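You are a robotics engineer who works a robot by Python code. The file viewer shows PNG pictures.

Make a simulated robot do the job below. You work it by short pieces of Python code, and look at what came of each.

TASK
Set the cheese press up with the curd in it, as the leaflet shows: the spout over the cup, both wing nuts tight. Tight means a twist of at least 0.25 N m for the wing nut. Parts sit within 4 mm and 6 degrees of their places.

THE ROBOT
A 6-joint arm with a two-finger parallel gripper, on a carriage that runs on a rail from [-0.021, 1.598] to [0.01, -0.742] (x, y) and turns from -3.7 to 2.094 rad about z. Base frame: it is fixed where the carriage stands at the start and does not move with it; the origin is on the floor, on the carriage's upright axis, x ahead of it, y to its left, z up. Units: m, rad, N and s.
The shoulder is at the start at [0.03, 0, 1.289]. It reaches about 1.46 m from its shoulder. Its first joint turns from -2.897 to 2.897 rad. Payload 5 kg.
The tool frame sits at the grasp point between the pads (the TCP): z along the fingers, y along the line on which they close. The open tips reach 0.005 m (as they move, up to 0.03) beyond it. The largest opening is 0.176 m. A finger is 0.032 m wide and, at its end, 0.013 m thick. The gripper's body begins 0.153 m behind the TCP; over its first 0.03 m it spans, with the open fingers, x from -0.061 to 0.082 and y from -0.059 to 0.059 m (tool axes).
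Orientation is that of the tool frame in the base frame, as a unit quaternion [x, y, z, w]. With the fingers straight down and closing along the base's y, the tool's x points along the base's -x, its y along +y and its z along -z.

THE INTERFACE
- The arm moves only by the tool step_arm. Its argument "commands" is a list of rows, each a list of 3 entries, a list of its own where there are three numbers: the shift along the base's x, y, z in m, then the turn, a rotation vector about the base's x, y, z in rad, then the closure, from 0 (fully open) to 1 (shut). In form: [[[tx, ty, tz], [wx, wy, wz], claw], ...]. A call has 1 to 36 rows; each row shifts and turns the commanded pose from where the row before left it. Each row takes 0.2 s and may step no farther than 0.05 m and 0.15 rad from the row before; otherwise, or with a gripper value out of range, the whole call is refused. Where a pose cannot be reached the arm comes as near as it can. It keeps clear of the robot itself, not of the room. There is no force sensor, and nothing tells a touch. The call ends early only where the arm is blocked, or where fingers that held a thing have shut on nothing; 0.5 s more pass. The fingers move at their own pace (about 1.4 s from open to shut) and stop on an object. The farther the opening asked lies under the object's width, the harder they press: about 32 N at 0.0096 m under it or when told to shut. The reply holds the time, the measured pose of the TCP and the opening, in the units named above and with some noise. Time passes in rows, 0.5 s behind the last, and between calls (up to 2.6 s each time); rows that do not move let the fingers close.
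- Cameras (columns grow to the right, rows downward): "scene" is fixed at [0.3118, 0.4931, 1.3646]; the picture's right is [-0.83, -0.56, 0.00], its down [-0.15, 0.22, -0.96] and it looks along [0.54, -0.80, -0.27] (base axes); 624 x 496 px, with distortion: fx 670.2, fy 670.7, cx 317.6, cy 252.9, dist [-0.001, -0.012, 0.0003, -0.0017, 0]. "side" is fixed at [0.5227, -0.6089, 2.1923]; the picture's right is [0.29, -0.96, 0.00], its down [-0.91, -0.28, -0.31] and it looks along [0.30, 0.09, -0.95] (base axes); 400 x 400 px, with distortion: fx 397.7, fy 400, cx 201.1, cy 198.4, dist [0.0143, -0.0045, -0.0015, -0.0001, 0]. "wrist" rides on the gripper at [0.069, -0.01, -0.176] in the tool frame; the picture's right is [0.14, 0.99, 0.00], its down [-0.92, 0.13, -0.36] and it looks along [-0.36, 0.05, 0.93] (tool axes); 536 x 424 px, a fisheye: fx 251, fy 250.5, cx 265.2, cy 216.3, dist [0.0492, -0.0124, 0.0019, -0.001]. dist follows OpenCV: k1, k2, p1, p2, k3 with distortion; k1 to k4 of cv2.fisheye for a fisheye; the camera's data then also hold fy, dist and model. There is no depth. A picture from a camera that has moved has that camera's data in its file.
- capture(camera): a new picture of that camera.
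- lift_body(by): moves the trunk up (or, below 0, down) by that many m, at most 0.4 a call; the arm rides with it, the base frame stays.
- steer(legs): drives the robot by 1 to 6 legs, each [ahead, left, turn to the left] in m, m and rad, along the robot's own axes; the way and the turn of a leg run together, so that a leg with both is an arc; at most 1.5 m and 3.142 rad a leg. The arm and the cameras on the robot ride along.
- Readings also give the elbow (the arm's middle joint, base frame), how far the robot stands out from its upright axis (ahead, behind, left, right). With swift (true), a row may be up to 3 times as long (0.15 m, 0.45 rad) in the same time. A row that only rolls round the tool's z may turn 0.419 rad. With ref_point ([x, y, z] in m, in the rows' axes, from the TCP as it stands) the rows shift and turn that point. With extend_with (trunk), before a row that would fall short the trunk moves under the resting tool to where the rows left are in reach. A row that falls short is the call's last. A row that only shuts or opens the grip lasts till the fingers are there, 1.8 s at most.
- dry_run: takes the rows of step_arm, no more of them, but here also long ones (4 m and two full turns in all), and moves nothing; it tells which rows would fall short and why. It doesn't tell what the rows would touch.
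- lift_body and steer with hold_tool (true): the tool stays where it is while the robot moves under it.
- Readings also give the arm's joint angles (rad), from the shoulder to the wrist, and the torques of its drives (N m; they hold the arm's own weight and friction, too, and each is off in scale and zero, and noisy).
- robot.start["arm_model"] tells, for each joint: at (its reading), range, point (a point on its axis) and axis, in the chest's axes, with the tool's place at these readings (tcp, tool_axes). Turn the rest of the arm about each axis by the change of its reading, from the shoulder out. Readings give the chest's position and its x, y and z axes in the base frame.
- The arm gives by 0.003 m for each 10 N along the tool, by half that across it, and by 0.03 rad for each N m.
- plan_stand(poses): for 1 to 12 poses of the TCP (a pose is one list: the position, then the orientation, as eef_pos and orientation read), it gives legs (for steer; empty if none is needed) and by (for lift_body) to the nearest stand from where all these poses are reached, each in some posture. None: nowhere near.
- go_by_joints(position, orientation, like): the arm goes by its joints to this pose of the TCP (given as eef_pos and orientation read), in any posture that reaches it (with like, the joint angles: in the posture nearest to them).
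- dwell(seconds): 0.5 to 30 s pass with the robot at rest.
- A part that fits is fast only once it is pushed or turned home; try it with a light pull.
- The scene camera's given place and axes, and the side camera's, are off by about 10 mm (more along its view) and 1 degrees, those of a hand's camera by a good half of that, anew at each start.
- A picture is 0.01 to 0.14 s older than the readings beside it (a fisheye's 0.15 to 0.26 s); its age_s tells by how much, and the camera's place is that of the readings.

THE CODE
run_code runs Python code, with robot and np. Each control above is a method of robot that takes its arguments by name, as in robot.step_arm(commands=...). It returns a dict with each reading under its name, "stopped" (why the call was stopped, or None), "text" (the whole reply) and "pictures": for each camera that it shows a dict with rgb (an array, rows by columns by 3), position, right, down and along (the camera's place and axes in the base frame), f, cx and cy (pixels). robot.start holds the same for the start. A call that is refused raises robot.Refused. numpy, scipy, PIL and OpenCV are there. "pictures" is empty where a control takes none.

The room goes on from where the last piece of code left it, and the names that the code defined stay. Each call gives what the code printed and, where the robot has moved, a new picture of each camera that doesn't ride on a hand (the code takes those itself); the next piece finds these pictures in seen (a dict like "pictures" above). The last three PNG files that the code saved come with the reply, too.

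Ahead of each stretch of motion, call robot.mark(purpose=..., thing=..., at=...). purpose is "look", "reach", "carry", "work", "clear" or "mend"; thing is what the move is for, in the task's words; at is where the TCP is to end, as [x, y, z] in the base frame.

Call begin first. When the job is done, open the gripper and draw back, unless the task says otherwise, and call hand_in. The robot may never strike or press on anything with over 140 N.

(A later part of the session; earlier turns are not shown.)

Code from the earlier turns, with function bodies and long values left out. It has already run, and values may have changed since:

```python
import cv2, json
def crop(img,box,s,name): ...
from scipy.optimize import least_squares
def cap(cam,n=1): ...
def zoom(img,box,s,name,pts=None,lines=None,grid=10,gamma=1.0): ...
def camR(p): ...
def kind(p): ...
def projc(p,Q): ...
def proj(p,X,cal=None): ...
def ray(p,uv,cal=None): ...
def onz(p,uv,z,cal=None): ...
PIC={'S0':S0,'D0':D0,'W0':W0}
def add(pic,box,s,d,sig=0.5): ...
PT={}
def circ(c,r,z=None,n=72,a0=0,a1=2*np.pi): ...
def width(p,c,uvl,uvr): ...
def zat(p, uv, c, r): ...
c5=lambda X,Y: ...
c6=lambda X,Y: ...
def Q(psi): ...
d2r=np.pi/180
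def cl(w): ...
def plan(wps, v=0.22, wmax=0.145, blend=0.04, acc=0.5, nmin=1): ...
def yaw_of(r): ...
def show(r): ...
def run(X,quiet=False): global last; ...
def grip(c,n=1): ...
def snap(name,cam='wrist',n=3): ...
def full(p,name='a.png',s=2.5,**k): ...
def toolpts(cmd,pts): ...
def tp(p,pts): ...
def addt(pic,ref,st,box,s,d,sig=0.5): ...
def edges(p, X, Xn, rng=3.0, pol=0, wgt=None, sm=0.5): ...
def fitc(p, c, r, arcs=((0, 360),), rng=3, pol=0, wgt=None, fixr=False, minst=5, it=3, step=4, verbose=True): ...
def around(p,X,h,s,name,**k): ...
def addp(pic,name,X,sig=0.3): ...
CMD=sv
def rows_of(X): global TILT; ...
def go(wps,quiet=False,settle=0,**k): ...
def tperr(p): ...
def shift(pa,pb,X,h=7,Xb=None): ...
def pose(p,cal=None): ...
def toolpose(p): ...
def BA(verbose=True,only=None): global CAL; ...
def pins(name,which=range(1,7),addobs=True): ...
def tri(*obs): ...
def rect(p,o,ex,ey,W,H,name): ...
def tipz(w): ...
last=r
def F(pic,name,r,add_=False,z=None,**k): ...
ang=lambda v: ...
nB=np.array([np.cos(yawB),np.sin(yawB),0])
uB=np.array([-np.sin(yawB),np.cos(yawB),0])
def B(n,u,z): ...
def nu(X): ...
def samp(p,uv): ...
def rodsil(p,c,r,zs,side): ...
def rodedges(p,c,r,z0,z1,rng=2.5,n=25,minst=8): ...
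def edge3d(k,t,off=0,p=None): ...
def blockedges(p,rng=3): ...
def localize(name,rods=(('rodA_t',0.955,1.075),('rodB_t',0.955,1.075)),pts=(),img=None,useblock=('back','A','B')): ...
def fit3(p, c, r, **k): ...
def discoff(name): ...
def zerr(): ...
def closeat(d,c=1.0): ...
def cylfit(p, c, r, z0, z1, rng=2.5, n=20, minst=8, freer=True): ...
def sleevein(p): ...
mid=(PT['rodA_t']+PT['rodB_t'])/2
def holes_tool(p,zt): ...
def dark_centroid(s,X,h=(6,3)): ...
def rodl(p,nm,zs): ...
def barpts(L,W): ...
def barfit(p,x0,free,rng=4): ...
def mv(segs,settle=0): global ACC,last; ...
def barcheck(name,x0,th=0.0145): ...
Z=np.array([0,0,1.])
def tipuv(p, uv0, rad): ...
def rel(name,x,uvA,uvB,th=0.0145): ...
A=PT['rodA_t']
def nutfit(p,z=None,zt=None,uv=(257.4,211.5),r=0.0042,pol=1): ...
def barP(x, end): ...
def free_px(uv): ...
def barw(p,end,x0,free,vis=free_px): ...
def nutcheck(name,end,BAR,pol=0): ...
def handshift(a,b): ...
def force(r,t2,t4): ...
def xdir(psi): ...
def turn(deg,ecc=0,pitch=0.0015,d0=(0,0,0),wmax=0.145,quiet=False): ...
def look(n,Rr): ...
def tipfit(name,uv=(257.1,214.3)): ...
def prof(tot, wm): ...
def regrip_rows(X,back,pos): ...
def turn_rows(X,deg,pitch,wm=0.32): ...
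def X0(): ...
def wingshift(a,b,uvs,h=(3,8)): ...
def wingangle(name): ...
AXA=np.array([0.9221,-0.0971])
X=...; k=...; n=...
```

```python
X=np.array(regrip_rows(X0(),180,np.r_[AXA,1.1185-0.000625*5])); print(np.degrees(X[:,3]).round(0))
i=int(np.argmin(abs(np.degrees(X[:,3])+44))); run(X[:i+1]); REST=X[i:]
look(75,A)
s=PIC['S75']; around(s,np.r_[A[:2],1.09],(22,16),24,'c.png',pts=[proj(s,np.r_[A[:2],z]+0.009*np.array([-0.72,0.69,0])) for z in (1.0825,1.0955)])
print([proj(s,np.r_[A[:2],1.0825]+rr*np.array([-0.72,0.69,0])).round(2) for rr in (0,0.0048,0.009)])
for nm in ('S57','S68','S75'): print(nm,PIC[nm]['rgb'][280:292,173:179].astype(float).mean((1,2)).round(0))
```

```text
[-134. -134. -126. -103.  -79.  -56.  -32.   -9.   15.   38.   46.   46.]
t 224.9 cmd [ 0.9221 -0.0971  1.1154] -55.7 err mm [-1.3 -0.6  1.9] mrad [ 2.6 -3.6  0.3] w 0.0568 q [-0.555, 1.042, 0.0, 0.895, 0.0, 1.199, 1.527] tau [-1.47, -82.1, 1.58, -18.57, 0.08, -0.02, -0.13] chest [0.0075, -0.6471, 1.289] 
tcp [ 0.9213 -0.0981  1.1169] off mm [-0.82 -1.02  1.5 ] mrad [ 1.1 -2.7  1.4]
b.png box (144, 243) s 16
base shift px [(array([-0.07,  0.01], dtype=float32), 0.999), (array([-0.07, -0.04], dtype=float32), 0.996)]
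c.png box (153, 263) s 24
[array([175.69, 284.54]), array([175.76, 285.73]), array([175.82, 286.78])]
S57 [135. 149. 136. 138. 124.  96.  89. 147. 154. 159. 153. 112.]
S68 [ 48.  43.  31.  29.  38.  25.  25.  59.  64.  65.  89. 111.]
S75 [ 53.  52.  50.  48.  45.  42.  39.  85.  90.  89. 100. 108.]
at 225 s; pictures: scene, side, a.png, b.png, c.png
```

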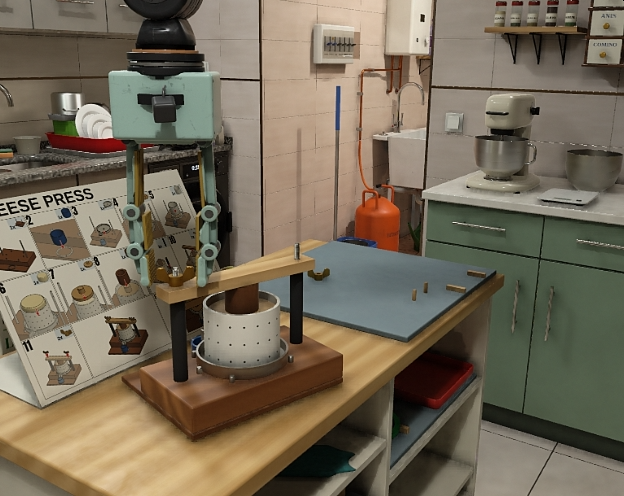

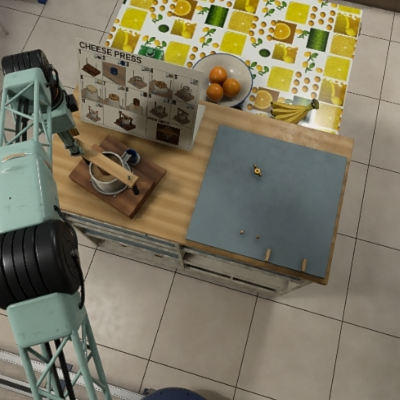

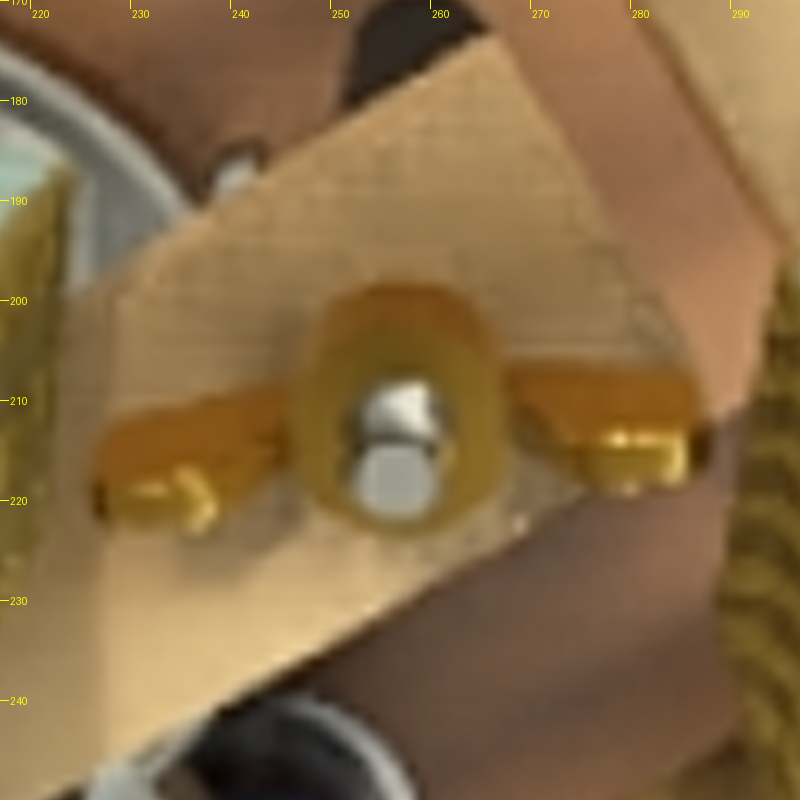

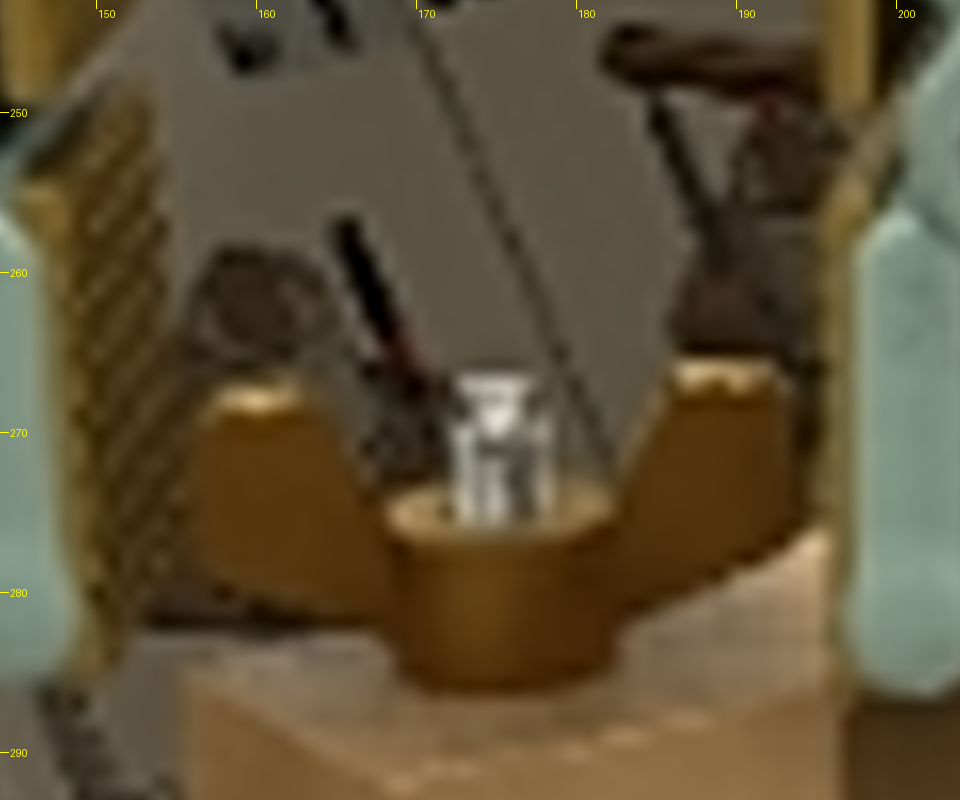

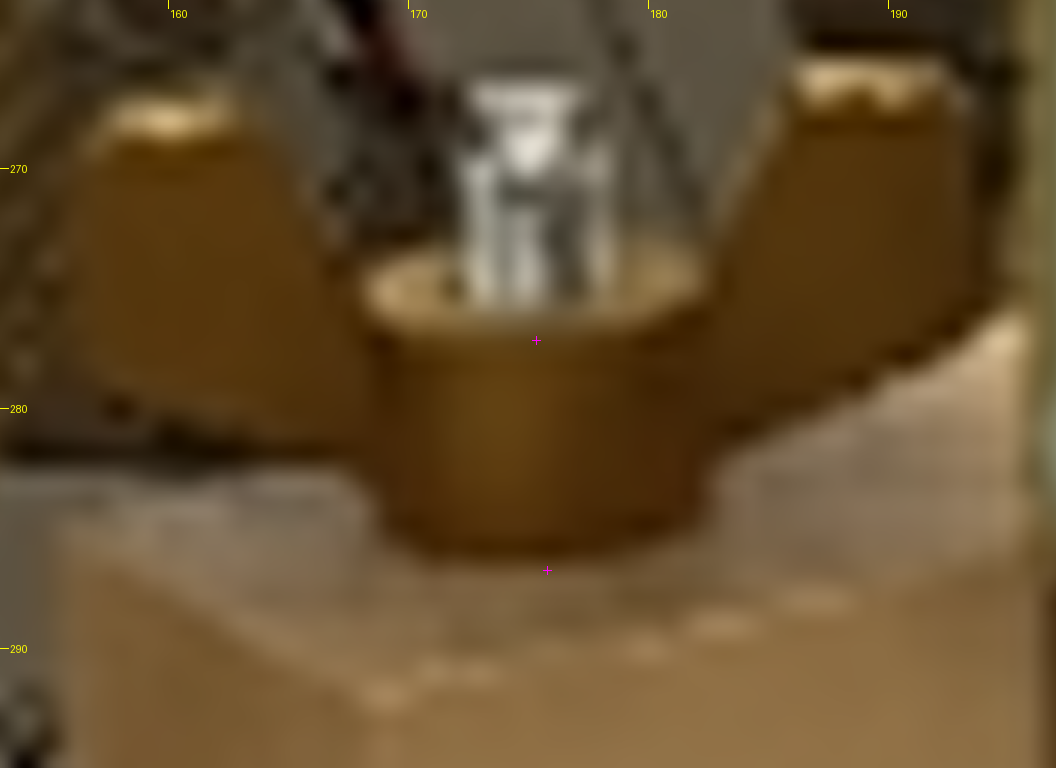

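```python
def fitz(s,P,D,rng=1.5,wgt=None,minst=4,pol=0):
    dz=0
    for it in range(3):
        e,n,st=edges(s,P+Z*dz,P+D+Z*dz,rng,pol,wgt); m=st>minst
        dz=least_squares(lambda y:((proj(s,P+Z*y[0])-e)*n).sum(1)[m],[dz],loss='soft_l1',f_scale=.3,x_scale=1e-3).x[0]
    return dz,e[m]
s=PIC['S57']; EE=[]
for nm,Rr,rg in (('A',PT['rodA_t'],np.r_[np.linspace(-0.05,-0.035,10),np.linspace(0.0,0.018,14)]),('B',PT['rodB_t'],np.r_[np.linspace(-0.016,0.04,30)])):
    for sd in (-1,1):
        r_=np.linspace(-0.03,0.017,40) if (sd<0 and nm=='A') else rg
        P=np.array([np.r_[Rr[:2],1.0825]+uB*a+nB*sd*0.018 for a in r_]); dz,e=fitz(s,P,uB*1e-4); EE.append(e); print(nm,sd,round(dz*1000,2),len(e))
around(s,mid-[0,0,0.02],(90,40),8,'a.png',pts=np.concatenate(EE))
def hubz(s,Rr,z0,view):
    a=(view+np.linspace(-55,55,23))*d2r; out=[]; E=[]
    for z in (z0,z0+0.013):
        P=np.c_[Rr[0]+0.009*np.cos(a),Rr[1]+0.009*np.sin(a),np.full(len(a),z)]; D=np.c_[-np.sin(a),np.cos(a),0*a]*1e-4
        dz,e=fitz(s,P,D); out.append(z+dz); E.append(e)
    print('hub bottom, top',np.round(out,5)); return np.concatenate(E)
e=hubz(PIC['S75'],A,1.083,136)
around(PIC['S75'],np.r_[A[:2],1.09],(22,16),24,'c.png',pts=e)
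p=PIC['W75']; uv=tipuv(p,(256.7,218),5); t=onz(p,uv,1.105)
x,eb=barw(p,1,[(t-A)@nB,(t-A)@uB,0,0.02,0.018],[0,1,2,4],vis=lambda uv:(uv[:,0]>228)&(uv[:,0]<286)&~((uv[:,0]>268)&(uv[:,1]>203)))
print('bar offset n',(x[0]-(t-A)@nB)*1000,'u',(x[1]-(t-A)@uB)*1000)
```

```text
A -1 -0.92 40
A 1 -0.72 21
B -1 -0.93 30
B 1 -0.83 28
a.png box (150, 228) s 8
hub bottom, top [1.08273 1.09593]
c.png box (153, 263) s 24
barw [-0.6   1.08 11.73 20.   18.3 ] 42 0.13
bar offset n -1.4591155839035244 u 2.2890070064831542
at 225 s; pictures: a.png, c.png
```

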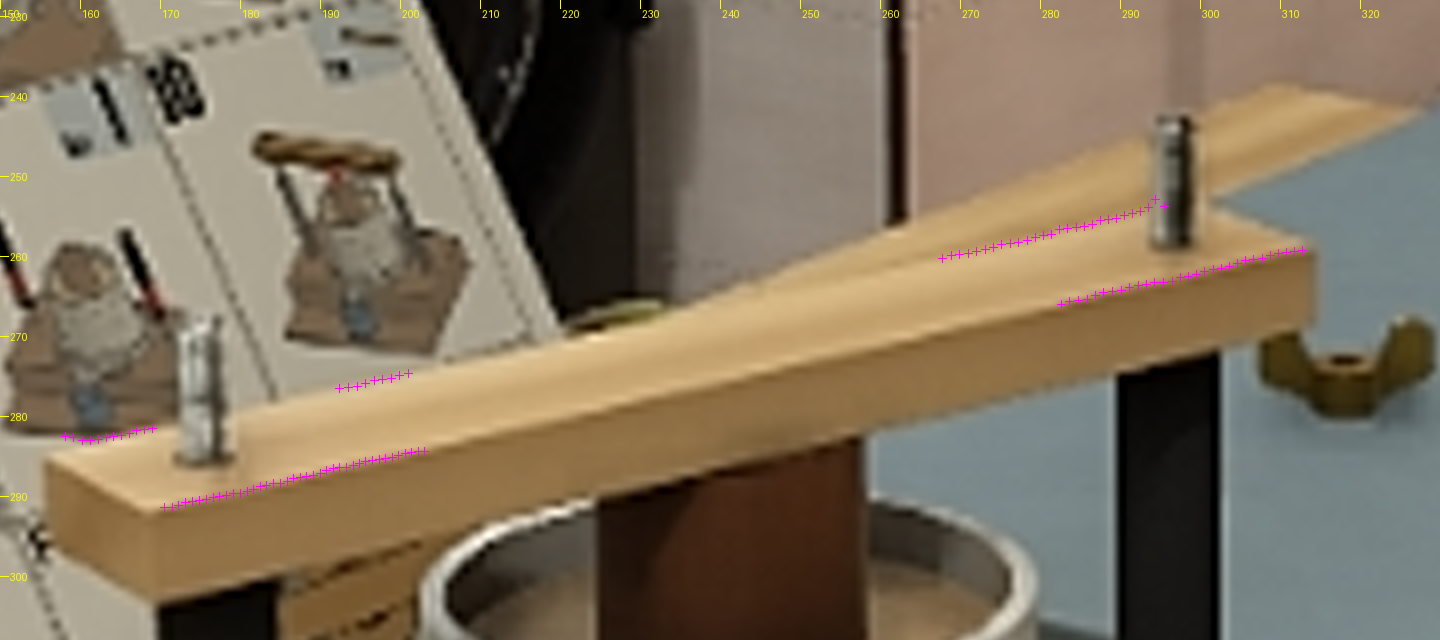

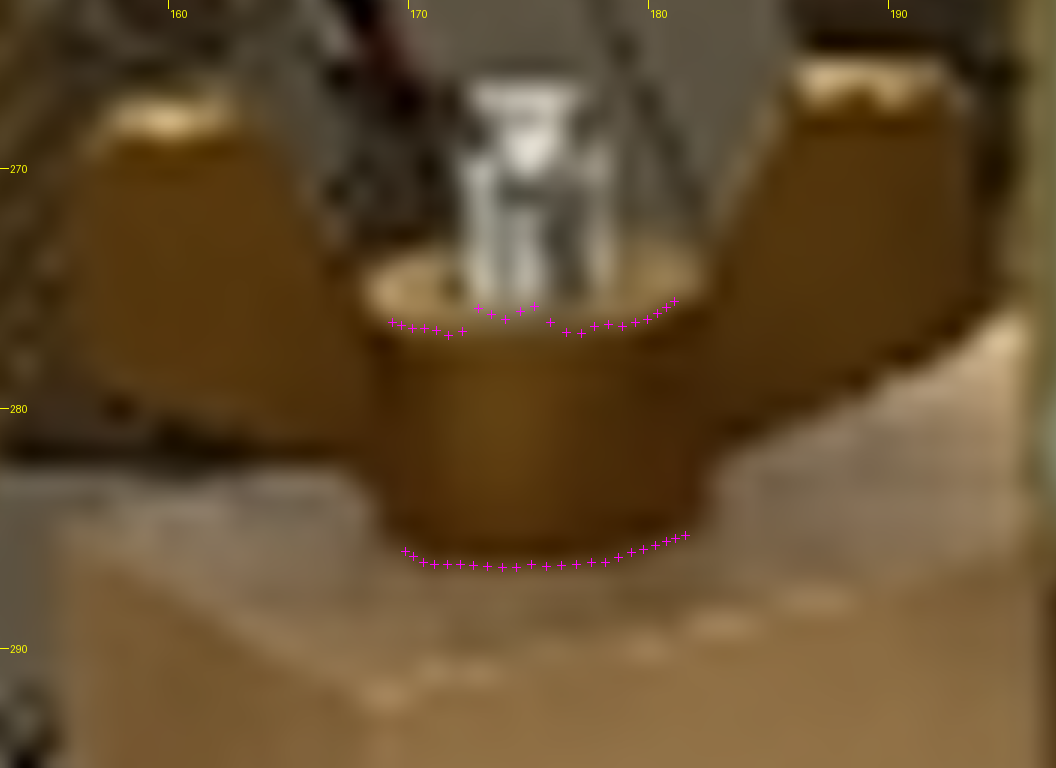

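```python
X=turn_rows(list(REST),125,0.0014); run(np.array(X)); force(last,-83.3,-19.2)
n=76; look(n,A); print(wingangle('W%d'%n))
for a in (28,27):
    if last['joint torques'][6]>0.12 or abs(wingangle('W%d'%n)-259.7)>2.5: print('halt'); break
    turn(a,pitch=0.00125); force(last,-83.3,-19.2); n+=1; look(n,A); print(wingangle('W%d'%n))
```

```text
t 229.3 cmd [ 0.9221 -0.0971  1.1149] -79.0 err mm [-1.5 -0.5  1.6] mrad [0.  0.  0.6] w 0.0182 q [-0.555, 1.047, 0.0, 0.887, 0.0, 1.208, 1.936] tau [1.48, -83.16, 1.26, -19.06, -0.63, -0.21, -0.01] chest [0.0075, -0.6469, 1.289] 
push N: radial 0.6 tang -1.8/-2.8 down 0.3  xy [ 1.7 -1.7]  twist -0.01  q7 1.936
tcp [ 0.9217 -0.0976  1.1165] off mm [-0.37 -0.54  1.66] mrad [-1.2  1.5  0.1]
b.png box (144, 243) s 16
base shift px [(array([-0.06,  0.02], dtype=float32), 0.998), (array([-0.07, -0.02], dtype=float32), 0.997)]
260.33887834957835
t 231.1 cmd [ 0.9221 -0.0971  1.1148] -107.0 err mm [-1.4 -0.5  1.6] mrad [-2.8  0.4 -1.5] w 0.0182 q [-0.555, 1.047, 0.0, 0.89, 0.0, 1.206, 2.424] tau [-4.46, -87.65, 1.56, -22.0, 0.51, -0.24, -0.07] chest [0.0078, -0.647, 1.2889] 
push N: radial 0.6 tang 1.5/2.8 down -4.2  xy [-0.6  2.2]  twist -0.07  q7 2.424
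tcp [ 0.9225 -0.0972  1.1174] off mm [ 0.42 -0.13  2.56] mrad [-1.9  2.4 -0.6]
b.png box (144, 243) s 16
base shift px [(array([-0.07,  0.05], dtype=float32), 0.999), (array([-0.08, -0.01], dtype=float32), 0.997)]
260.44761889579144
t 232.7 cmd [ 0.9221 -0.0971  1.1147] -134.0 err mm [-1.2 -0.6  1.6] mrad [ 1.1  2.6 -3.6] w 0.0182 q [-0.555, 1.047, 0.0, 0.887, 0.003, 1.21, 2.896] tau [-1.31, -88.51, 1.79, -22.82, 0.2, -0.4, -0.05] chest [0.0078, -0.6469, 1.2889] 
push N: radial 1.1 tang 0.6/-0.2 down -5.0  xy [0.8 0.7]  twist -0.05  q7 2.896
tcp [ 0.9221 -0.0988  1.1168] off mm [ 0.02 -1.66  2.08] mrad [-0.4  3.7  0.1]
b.png box (144, 243) s 16
base shift px [(array([-0.08,  0.04], dtype=float32), 0.999), (array([-0.08, -0.06], dtype=float32), 0.997)]
259.70804571318905
at 233 s; pictures: scene, side, a.png, b.png
```

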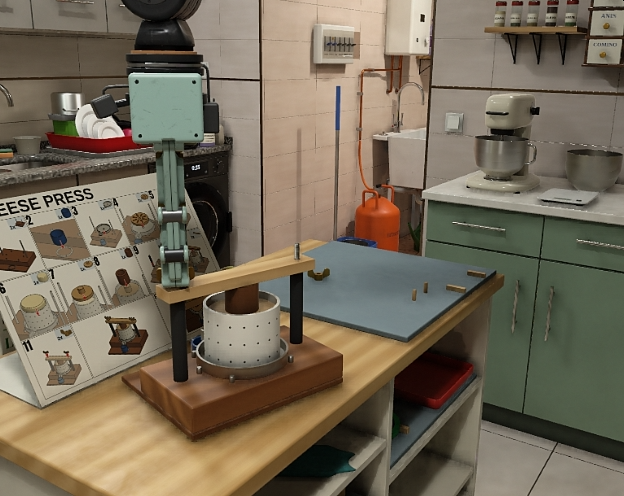

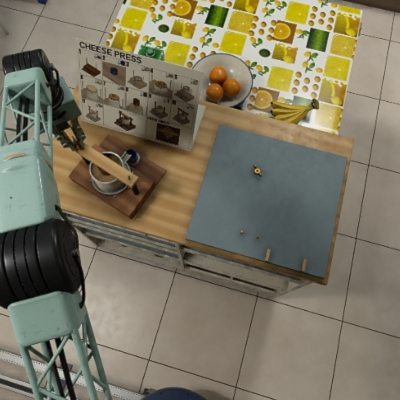

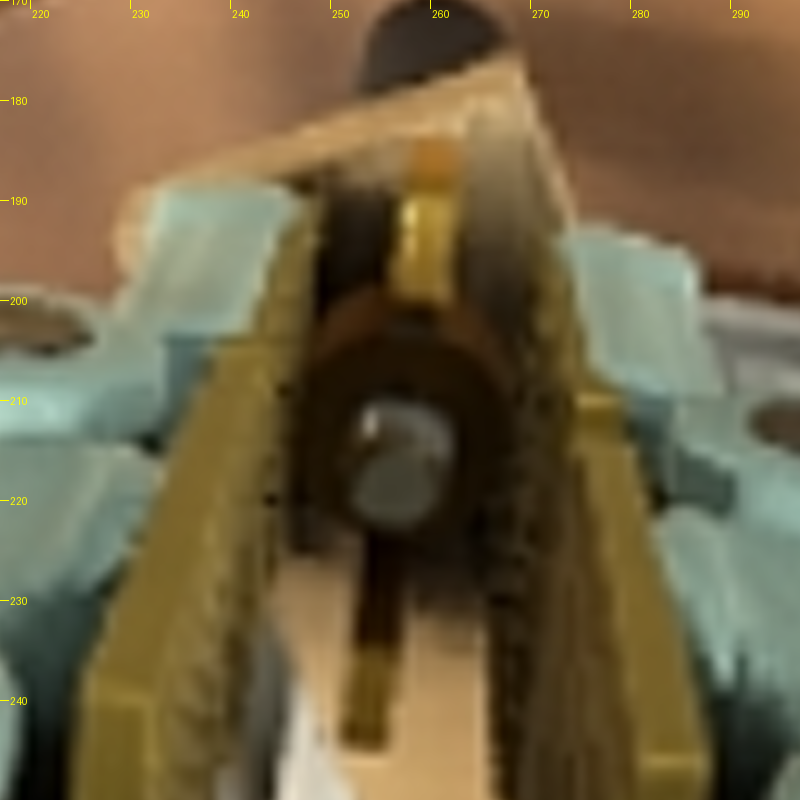

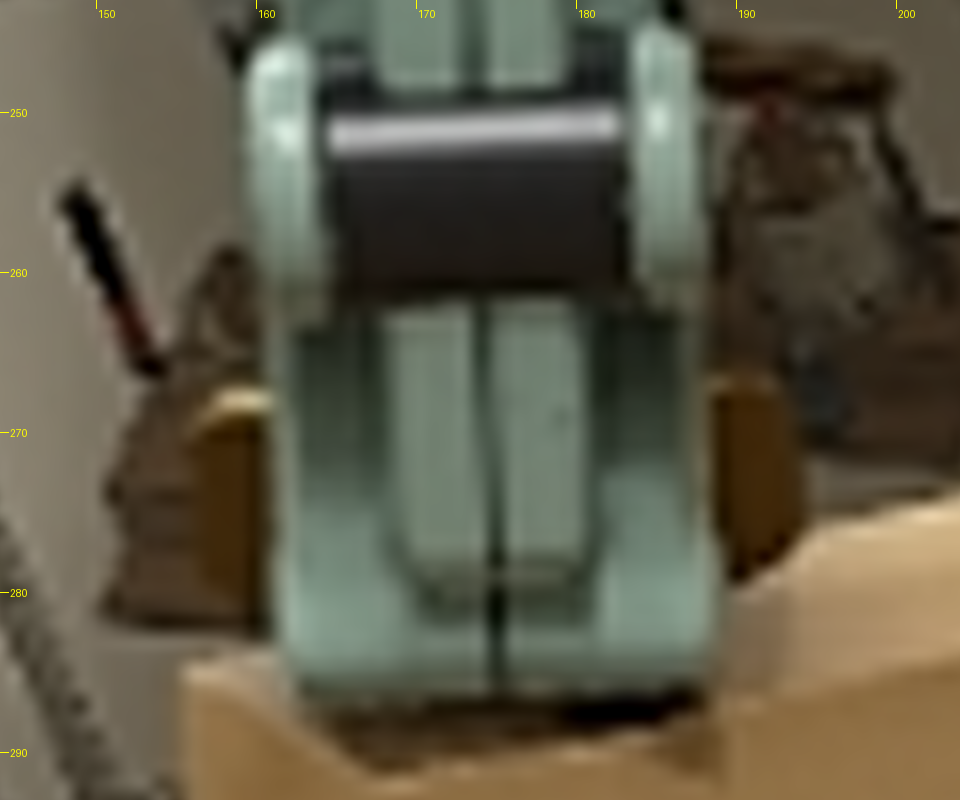

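```python
X=regrip_rows(X0(),180,np.r_[AXA,1.1148]); X=turn_rows(X,16,0.004)
run(np.array(X)); force(last,-83.3,-19.2); n+=1; look(n,A); print(wingangle('W%d'%n))
for i in range(6):
    if last['joint torques'][6]>0.1 or abs(wingangle('W%d'%n)-259.9)>2.0: print('halt'); break
    turn(16,pitch=0.00125); force(last,-83.3,-19.2); n+=1; look(n,A); print(wingangle('W%d'%n))
print(n)
```

```text
t 238.2 cmd [ 0.9221 -0.0971  1.1146] 30.0 err mm [-0.8 -0.3  3.2] mrad [ 1.9  0.5 -1.6] w 0.0182 q [-0.555, 1.045, 0.0, 0.887, 0.003, 1.21, 0.033] tau [-1.63, -80.2, 1.07, -17.9, -0.06, 0.17, -0.08] chest [0.0074, -0.6471, 1.289] 
push N: radial -0.5 tang -0.2/0.1 down 3.0  xy [-0.4 -0.3]  twist -0.08  q7 0.033
tcp [ 0.9211 -0.098   1.1184] off mm [-1.03 -0.87  3.76] mrad [ 1.4  1.4 -1.4]
b.png box (144, 243) s 16
base shift px [(array([-0.11,  0.04], dtype=float32), 0.998), (array([-0.11, -0.02], dtype=float32), 0.997)]
260.67252742616654
t 238.9 cmd [ 0.9221 -0.0971  1.1146] 14.0 err mm [-0.8 -0.4  3.2] mrad [2.  0.2 4.4] w 0.0182 q [-0.555, 1.045, 0.0, 0.888, 0.002, 1.208, 0.307] tau [-0.94, -81.01, 1.7, -17.97, -0.07, -0.12, 0.0] chest [0.0075, -0.6471, 1.2889] 
push N: radial 0.3 tang -0.2/-0.5 down 2.4  xy [ 0.5 -0.1]  twist 0.0  q7 0.307
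tcp [ 0.9206 -0.0972  1.119 ] off mm [-1.46 -0.08  4.46] mrad [2.8 0.8 2. ]
b.png box (144, 243) s 16
base shift px [(array([-0.11,  0.03], dtype=float32), 0.998), (array([-0.06, -0.02], dtype=float32), 0.997)]
260.737473558999
t 239.7 cmd [ 0.9221 -0.0971  1.1145] -2.0 err mm [-1.  -0.5  3. ] mrad [-0.  -2.   6.9] w 0.0182 q [-0.555, 1.044, 0.0, 0.892, 0.0, 1.204, 0.586] tau [-2.88, -78.34, 0.93, -16.8, 0.69, 0.07, -0.01] chest [0.0074, -0.6472, 1.289] 
push N: radial -0.2 tang 2.0/1.3 down 4.9  xy [-1.   1.3]  twist -0.01  q7 0.586
tcp [ 0.9209 -0.0975  1.1187] off mm [-1.15 -0.42  4.17] mrad [ 2.  -3.9  4.9]
b.png box (144, 243) s 16
base shift px [(array([-0.11,  0.02], dtype=float32), 0.998), (array([-0.09, -0.04], dtype=float32), 0.997)]
257.33485016569665
halt
81
at 240 s; pictures: scene, side, a.png, b.png
```

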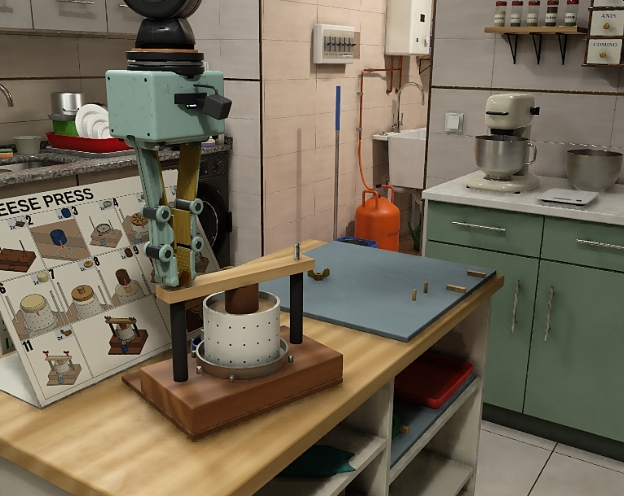

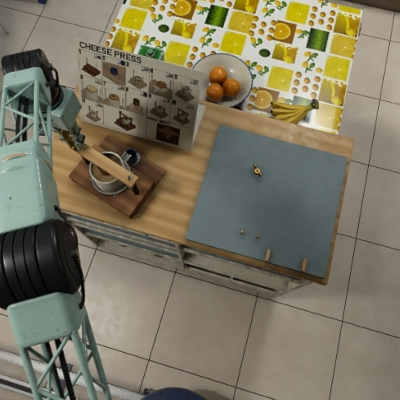

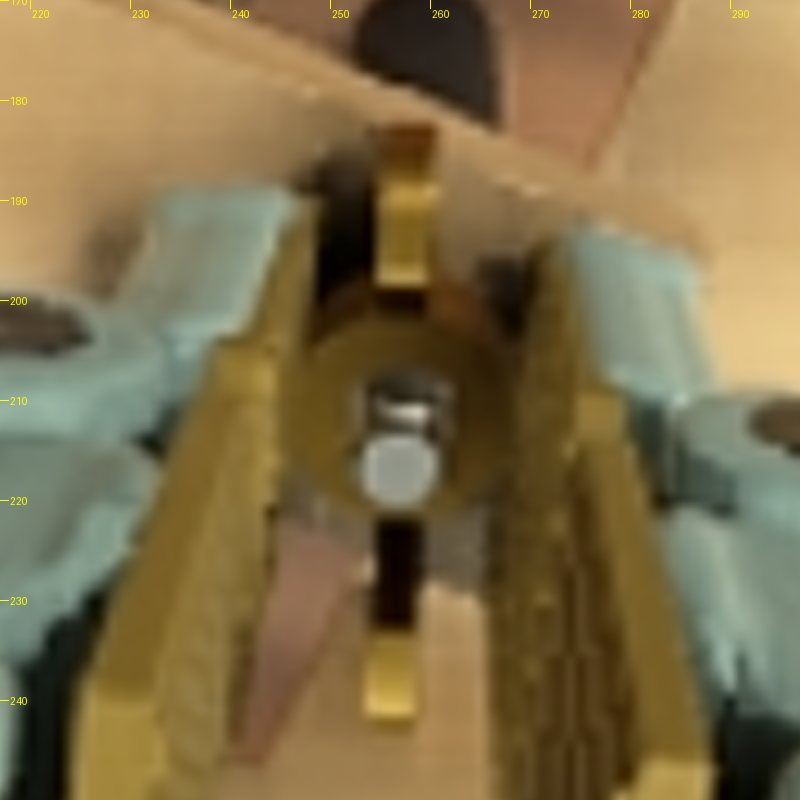

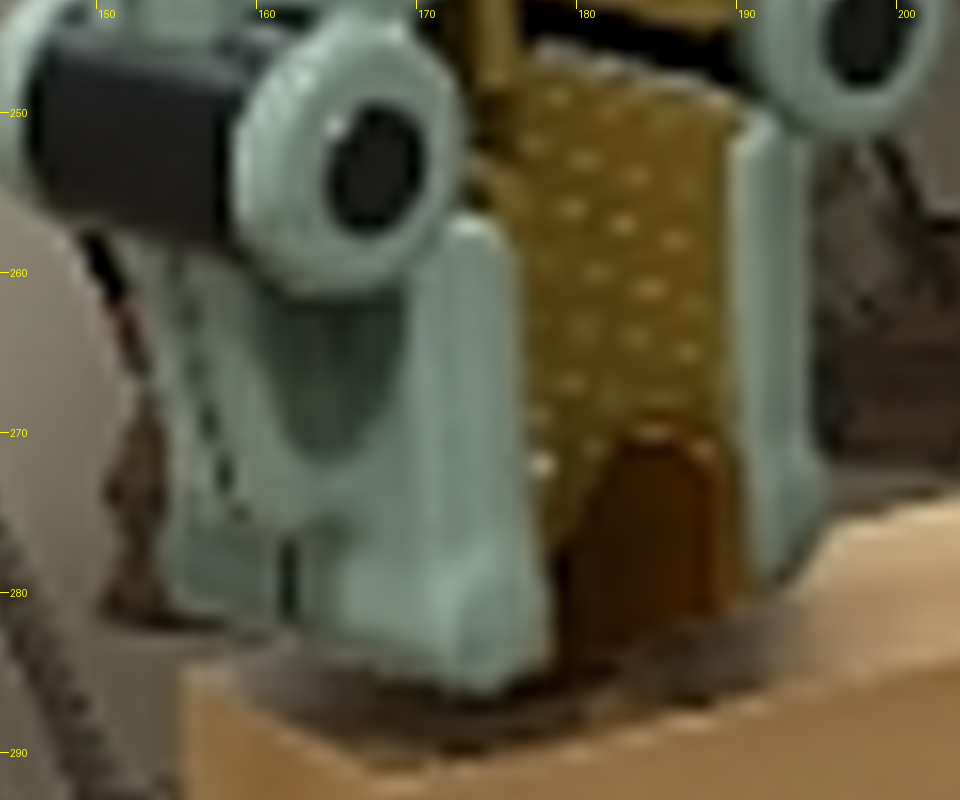

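```python
for a in (9,5):
    turn(a,pitch=0); force(last,-83.3,-19.2); n+=1; look(n,A); print(wingangle('W%d'%n))
    if last['joint torques'][6]>0.35: break
print(n)
```

```text
t 240.4 cmd [ 0.9221 -0.0971  1.1145] -11.0 err mm [-0.5 -1.3  4. ] mrad [-0.4 -4.   1.6] w 0.0173 q [-0.555, 1.042, 0.0, 0.897, -0.002, 1.199, 0.747] tau [-0.8, -79.72, 1.64, -17.47, -0.05, 0.37, -0.06] chest [0.0075, -0.6471, 1.2889] 
push N: radial -1.0 tang -0.1/-0.7 down 3.4  xy [-0.6 -0.9]  twist -0.06  q7 0.747
tcp [ 0.9215 -0.0972  1.1183] off mm [-0.65 -0.14  3.78] mrad [ 1.5 -5.7  3.4]
b.png box (144, 243) s 16
base shift px [(array([-0.11,  0.02], dtype=float32), 0.998), (array([-0.09, -0.02], dtype=float32), 0.997)]
252.43759610468803
t 240.9 cmd [ 0.9221 -0.0971  1.1145] -16.0 err mm [-0.3 -1.2  3.9] mrad [-3.7  2.5  4.5] w 0.0168 q [-0.555, 1.051, 0.0, 0.878, -0.002, 1.218, 0.834] tau [-1.44, -79.02, 1.48, -20.02, -0.09, -0.6, 0.11] chest [0.0067, -0.6469, 1.2883] 
push N: radial 1.6 tang -0.3/-0.1 down 4.6  xy [1.5 0.7]  twist 0.11  q7 0.834
tcp [ 0.9215 -0.097   1.1174] off mm [-0.56  0.08  2.88] mrad [-3.6  2.2  3.2]
b.png box (144, 243) s 16
base shift px [(array([-0.11,  0.01], dtype=float32), 0.998), (array([-0.09, -0.04], dtype=float32), 0.997)]
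250.44920860325345
83
at 241 s; pictures: scene, side, a.png, b.png
```

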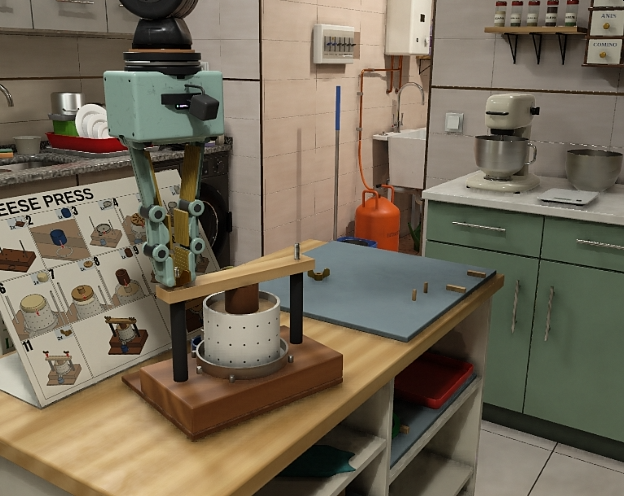

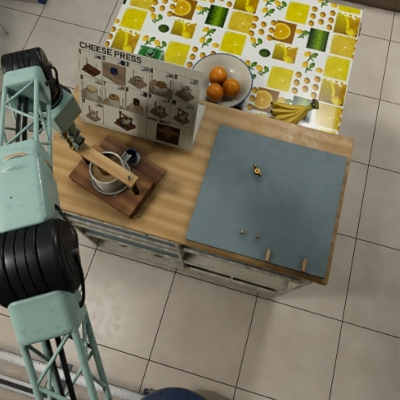

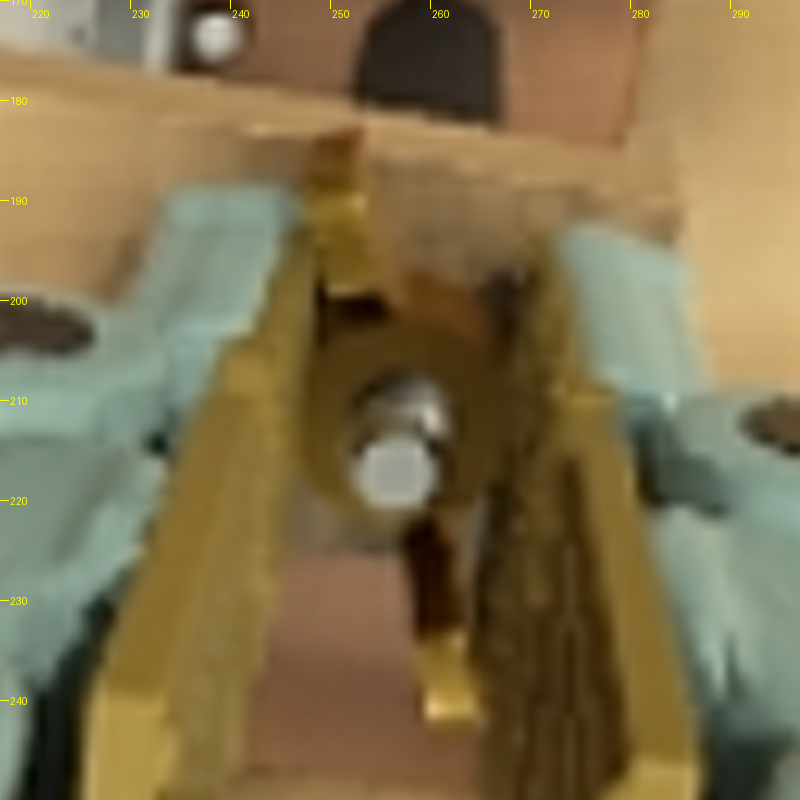

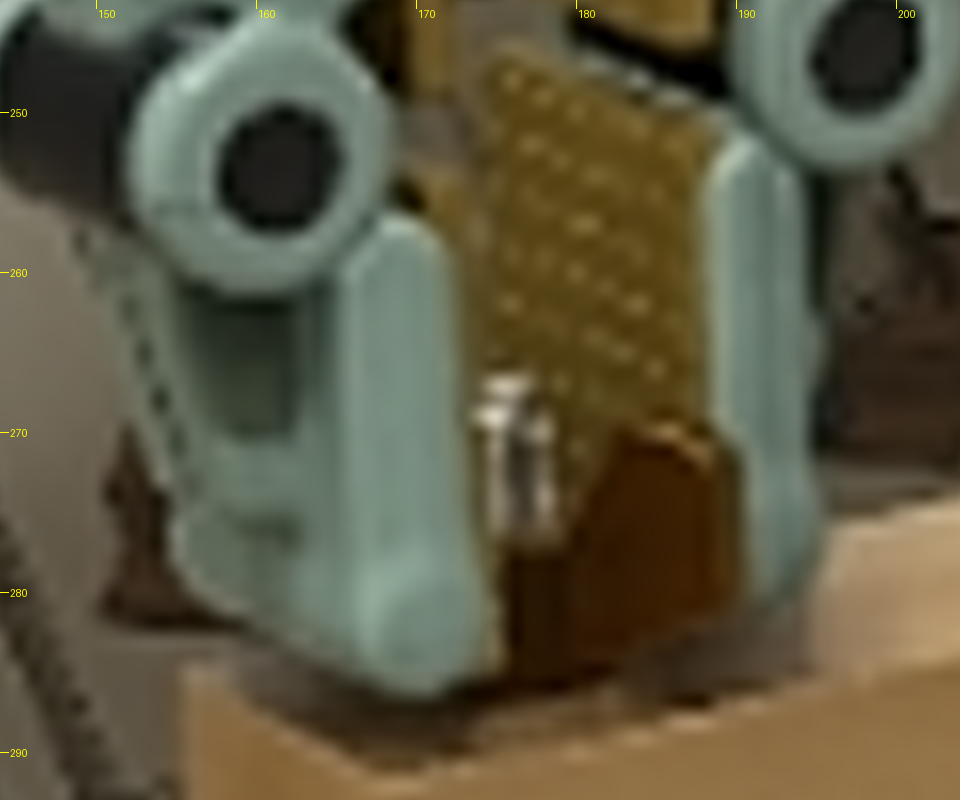

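```python
for a in (2,2):
    turn(a,pitch=0); force(last,-83.3,-19.2); n+=1; look(n,A); print(wingangle('W%d'%n))
    if last['joint torques'][6]>0.38: break
print(n)
```

```text
t 241.3 cmd [ 0.9221 -0.0971  1.1145] -18.0 err mm [-0.3 -1.2  3.9] mrad [-5.6  2.9  8.9] w 0.0168 q [-0.555, 1.049, 0.0, 0.881, -0.002, 1.215, 0.864] tau [-1.07, -79.73, 1.73, -18.41, 0.26, -0.17, 0.05] chest [0.0071, -0.6466, 1.2883] 
push N: radial 0.5 tang 0.7/-0.4 down 3.7  xy [0.3 0.4]  twist 0.05  q7 0.864
tcp [ 0.9208 -0.0968  1.1174] off mm [-1.26  0.28  2.92] mrad [-3.5  1.6  8.9]
b.png box (144, 243) s 16
base shift px [(array([-0.11,  0.05], dtype=float32), 0.998), (array([-0.1 , -0.04], dtype=float32), 0.997)]
250.2044233713266
t 241.7 cmd [ 0.9221 -0.0971  1.1145] -20.0 err mm [-0.3 -1.2  3.9] mrad [-5.6  3.   5.3] w 0.0168 q [-0.555, 1.049, 0.0, 0.881, -0.002, 1.215, 0.901] tau [-1.31, -80.4, 1.27, -17.72, 0.17, -0.03, 0.09] chest [0.0071, -0.6466, 1.2883] 
push N: radial 0.1 tang 0.5/-0.2 down 2.9  xy [-0.   0.2]  twist 0.09  q7 0.901
tcp [ 0.9197 -0.0968  1.1188] off mm [-2.44  0.35  4.26] mrad [-4.   2.8  6.7]
b.png box (144, 243) s 16
base shift px [(array([-0.1 ,  0.05], dtype=float32), 0.998), (array([-0.07, -0.01], dtype=float32), 0.997)]
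250.08201358485718
85
at 242 s; pictures: scene, side, a.png, b.png
```

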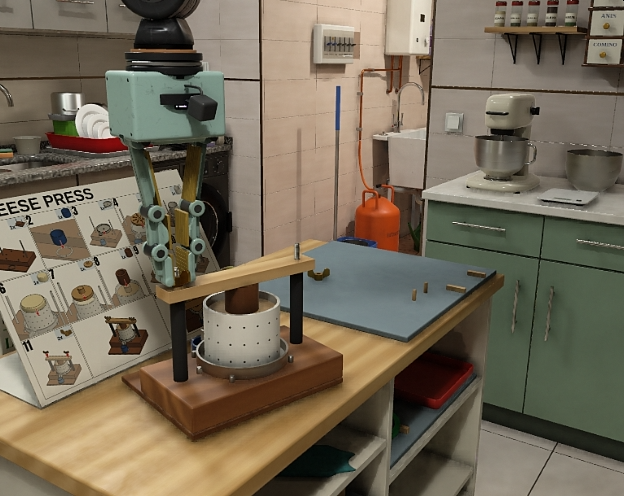

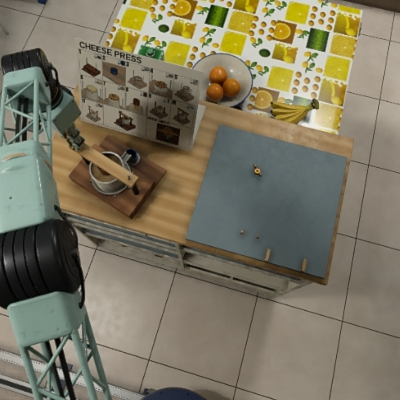

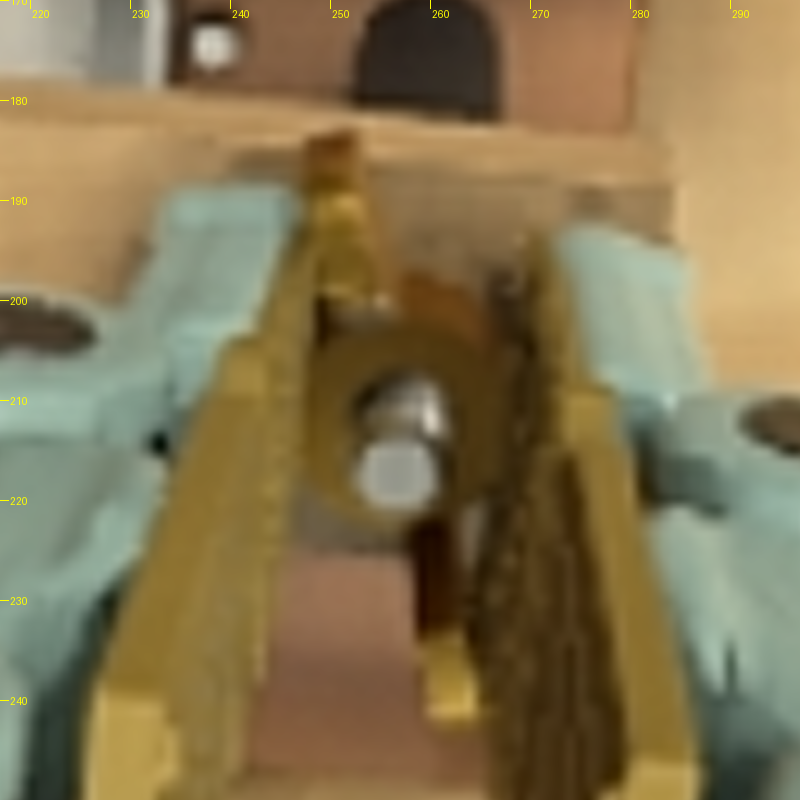

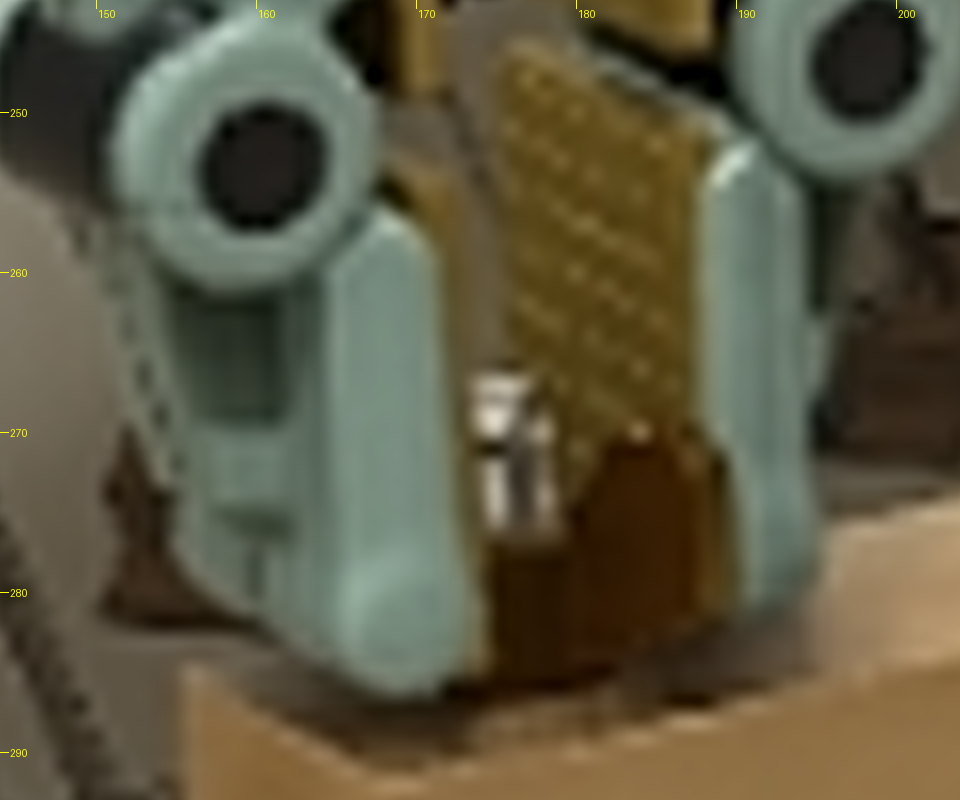

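```python
for a in (5,5,5):
    turn(a,pitch=0); force(last,-83.3,-19.2); n+=1; look(n,A); print(wingangle('W%d'%n))
    if last['joint torques'][6]>0.33 or last['grip_width']>0.0178: break
print(n)
```

```text
t 242.1 cmd [ 0.9221 -0.0971  1.1145] -25.0 err mm [-0.3 -1.2  3.9] mrad [-3.9  0.9 11.4] w 0.0168 q [-0.555, 1.049, 0.0, 0.881, -0.002, 1.215, 0.983] tau [-0.76, -80.65, 1.59, -17.75, 0.3, 0.07, 0.21] chest [0.0071, -0.6466, 1.2883] 
push N: radial -0.2 tang 0.9/-0.7 down 2.6  xy [-0.2 -0. ]  twist 0.21  q7 0.983
tcp [ 0.9219 -0.0971  1.118 ] off mm [-0.16 -0.03  3.49] mrad [-3.5  2.6 11.8]
b.png box (144, 243) s 16
base shift px [(array([-0.12,  0.02], dtype=float32), 0.998), (array([-0.06, -0.03], dtype=float32), 0.997)]
250.09129728800178
t 242.7 cmd [ 0.9221 -0.0971  1.1145] -30.0 err mm [-0.3 -1.2  3.9] mrad [-3.9  1.  11.8] w 0.0168 q [-0.555, 1.049, 0.0, 0.881, -0.002, 1.215, 1.068] tau [-1.31, -79.96, 1.4, -17.0, 0.24, 0.01, 0.3] chest [0.0072, -0.6466, 1.2883] 
push N: radial -0.0 tang 0.7/-0.2 down 3.3  xy [-0.2  0.2]  twist 0.3  q7 1.068
tcp [ 0.9217 -0.0974  1.1172] off mm [-0.42 -0.34  2.72] mrad [-1.4  3.1 14.5]
b.png box (144, 243) s 16
base shift px [(array([-0.09,  0.02], dtype=float32), 0.998), (array([-0.05, -0.02], dtype=float32), 0.998)]
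249.81069539110672
t 243.2 cmd [ 0.9221 -0.0971  1.1145] -35.0 err mm [-0.3 -1.2  3.9] mrad [-3.8  1.2 20.5] w 0.0168 q [-0.555, 1.049, 0.0, 0.883, 0.0, 1.215, 1.147] tau [-1.01, -80.35, 1.28, -17.27, 0.31, -0.05, 0.53] chest [0.0072, -0.6466, 1.2883] 
push N: radial 0.1 tang 0.9/-0.5 down 3.0  xy [0.  0.3]  twist 0.53  q7 1.147
tcp [ 0.9209 -0.0969  1.118 ] off mm [-1.22  0.19  3.53] mrad [-3.3  2.5 21.7]
b.png box (144, 243) s 16
base shift px [(array([-0.09,  0.03], dtype=float32), 0.998), (array([-0.03, -0.04], dtype=float32), 0.998)]
249.70420247429465
88
at 243 s; pictures: scene, side, a.png, b.png
```

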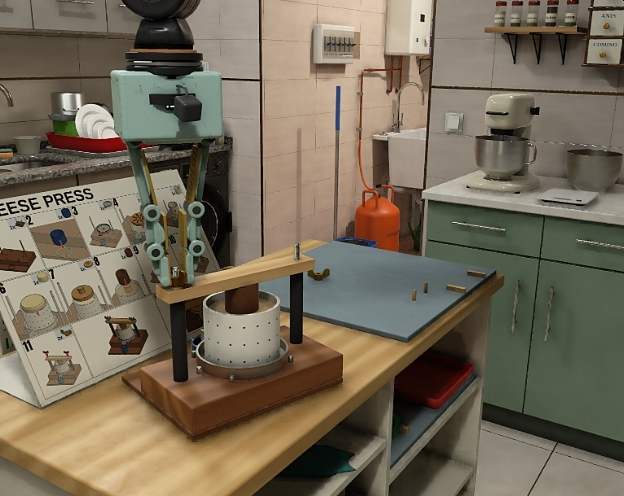

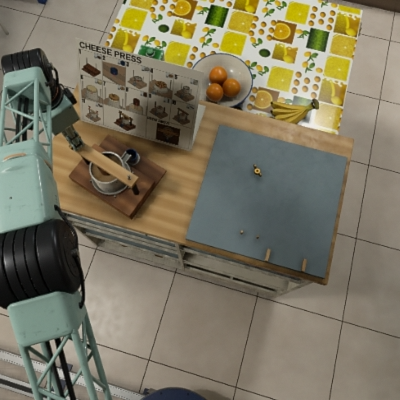

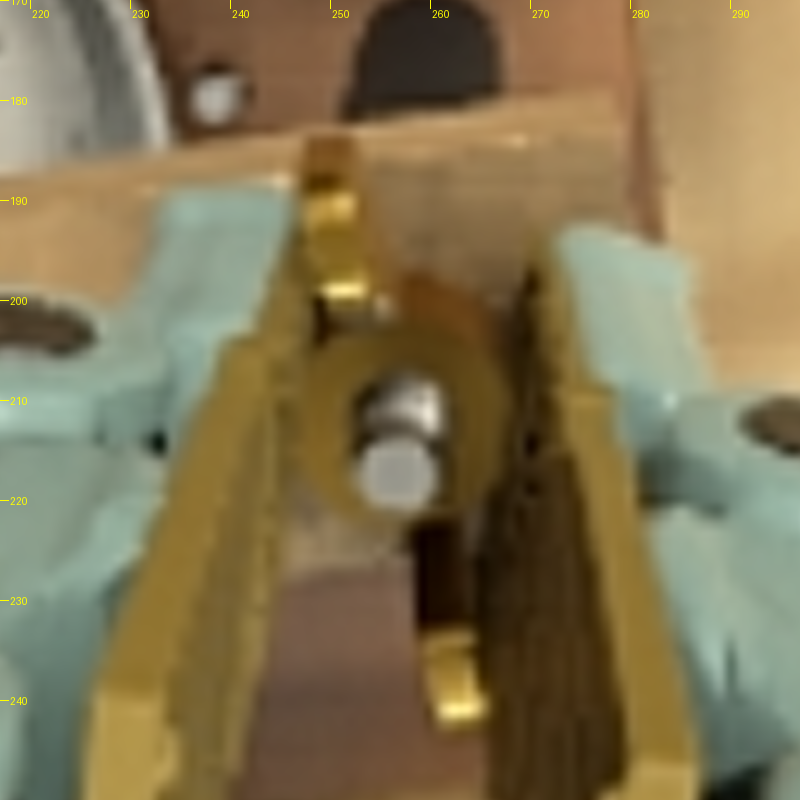

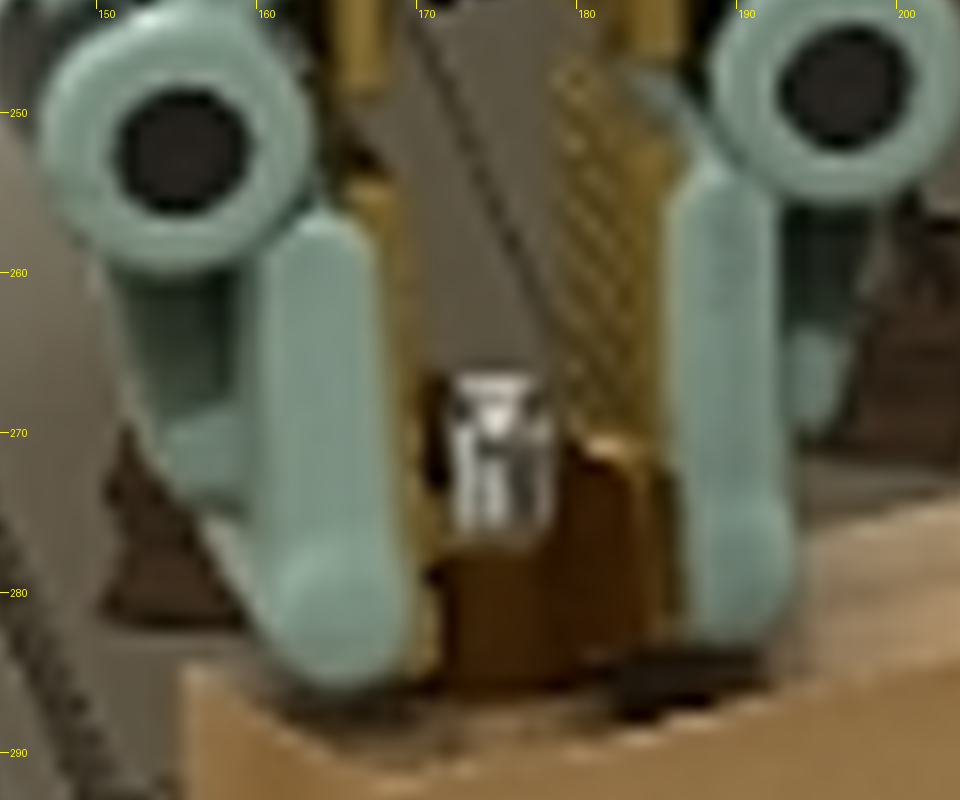

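```python
p0=CMD['p'].copy()
robot.mark(purpose='clear',thing='wing nut',at=(p0+[0,0,0.003]).round(4).tolist())
grip(cl(0.04))
n1=PT['nut1']+[0.0005,0,0]
robot.mark(purpose='reach',thing='wing nut',at=[round(n1[0],4),round(n1[1],4),0.9435])
go([(p0+[0,0,0.07],-33,cl(0.04)),([0.975,-0.40,1.16],5,cl(0.04)),([n1[0]+0.001,n1[1]+0.0005,1.06],42,cl(0.04)),([n1[0]+0.001,n1[1]+0.0005,0.972],43.8,cl(0.04))],blend=[0.035,0.1,0.06],settle=1)
snap('W89'); snap('S89','scene')
p=PIC['W89']; o,Rt=tperr(p)
full(p,'a.png')
around(p,n1,40,12,'b.png',lines=[proj(p,circ(n1,0.0041,n1[2])),proj(p,circ(n1,0.009,n1[2]))])
around(PIC['S89'],mid-[0,0,0.05],(100,80),7,'c.png')
e=hubz(PIC['S89'],A,1.082,136)
```

```text
t 243.9 cmd [ 0.9221 -0.0971  1.1145] -35.0 err mm [-0.5 -0.9  2.3] mrad [-3.8  1.2  1.5] w 0.0401 q [-0.555, 1.049, 0.0, 0.883, 0.0, 1.213, 1.164] tau [-1.23, -83.17, 1.04, -18.81, 0.04, -0.1, 0.01] chest [0.0092, -0.6476, 1.2886] 
t 248.1 cmd [ 1.0705 -0.657   0.972 ] 43.8 err mm [-1.4 -1.7  1.3] mrad [ 3.7  1.5 -4.6] w 0.0401 q [0.014, 1.141, 0.0, 0.993, 0.003, 1.009, -0.775] tau [-1.86, -84.67, 0.92, -17.93, -0.04, 0.15, 0.04] chest [0.0092, -0.6477, 1.2886] 
tcp [ 1.0685 -0.6583  0.9732] off mm [-2.03 -1.35  1.17] mrad [ 3.3  0.4 -4.6]
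b.png box (217, 163) s 12
c.png box (140, 208) s 7
hub bottom, top [1.08219 1.09541]
at 248 s; pictures: scene, side, a.png, b.png, c.png
```

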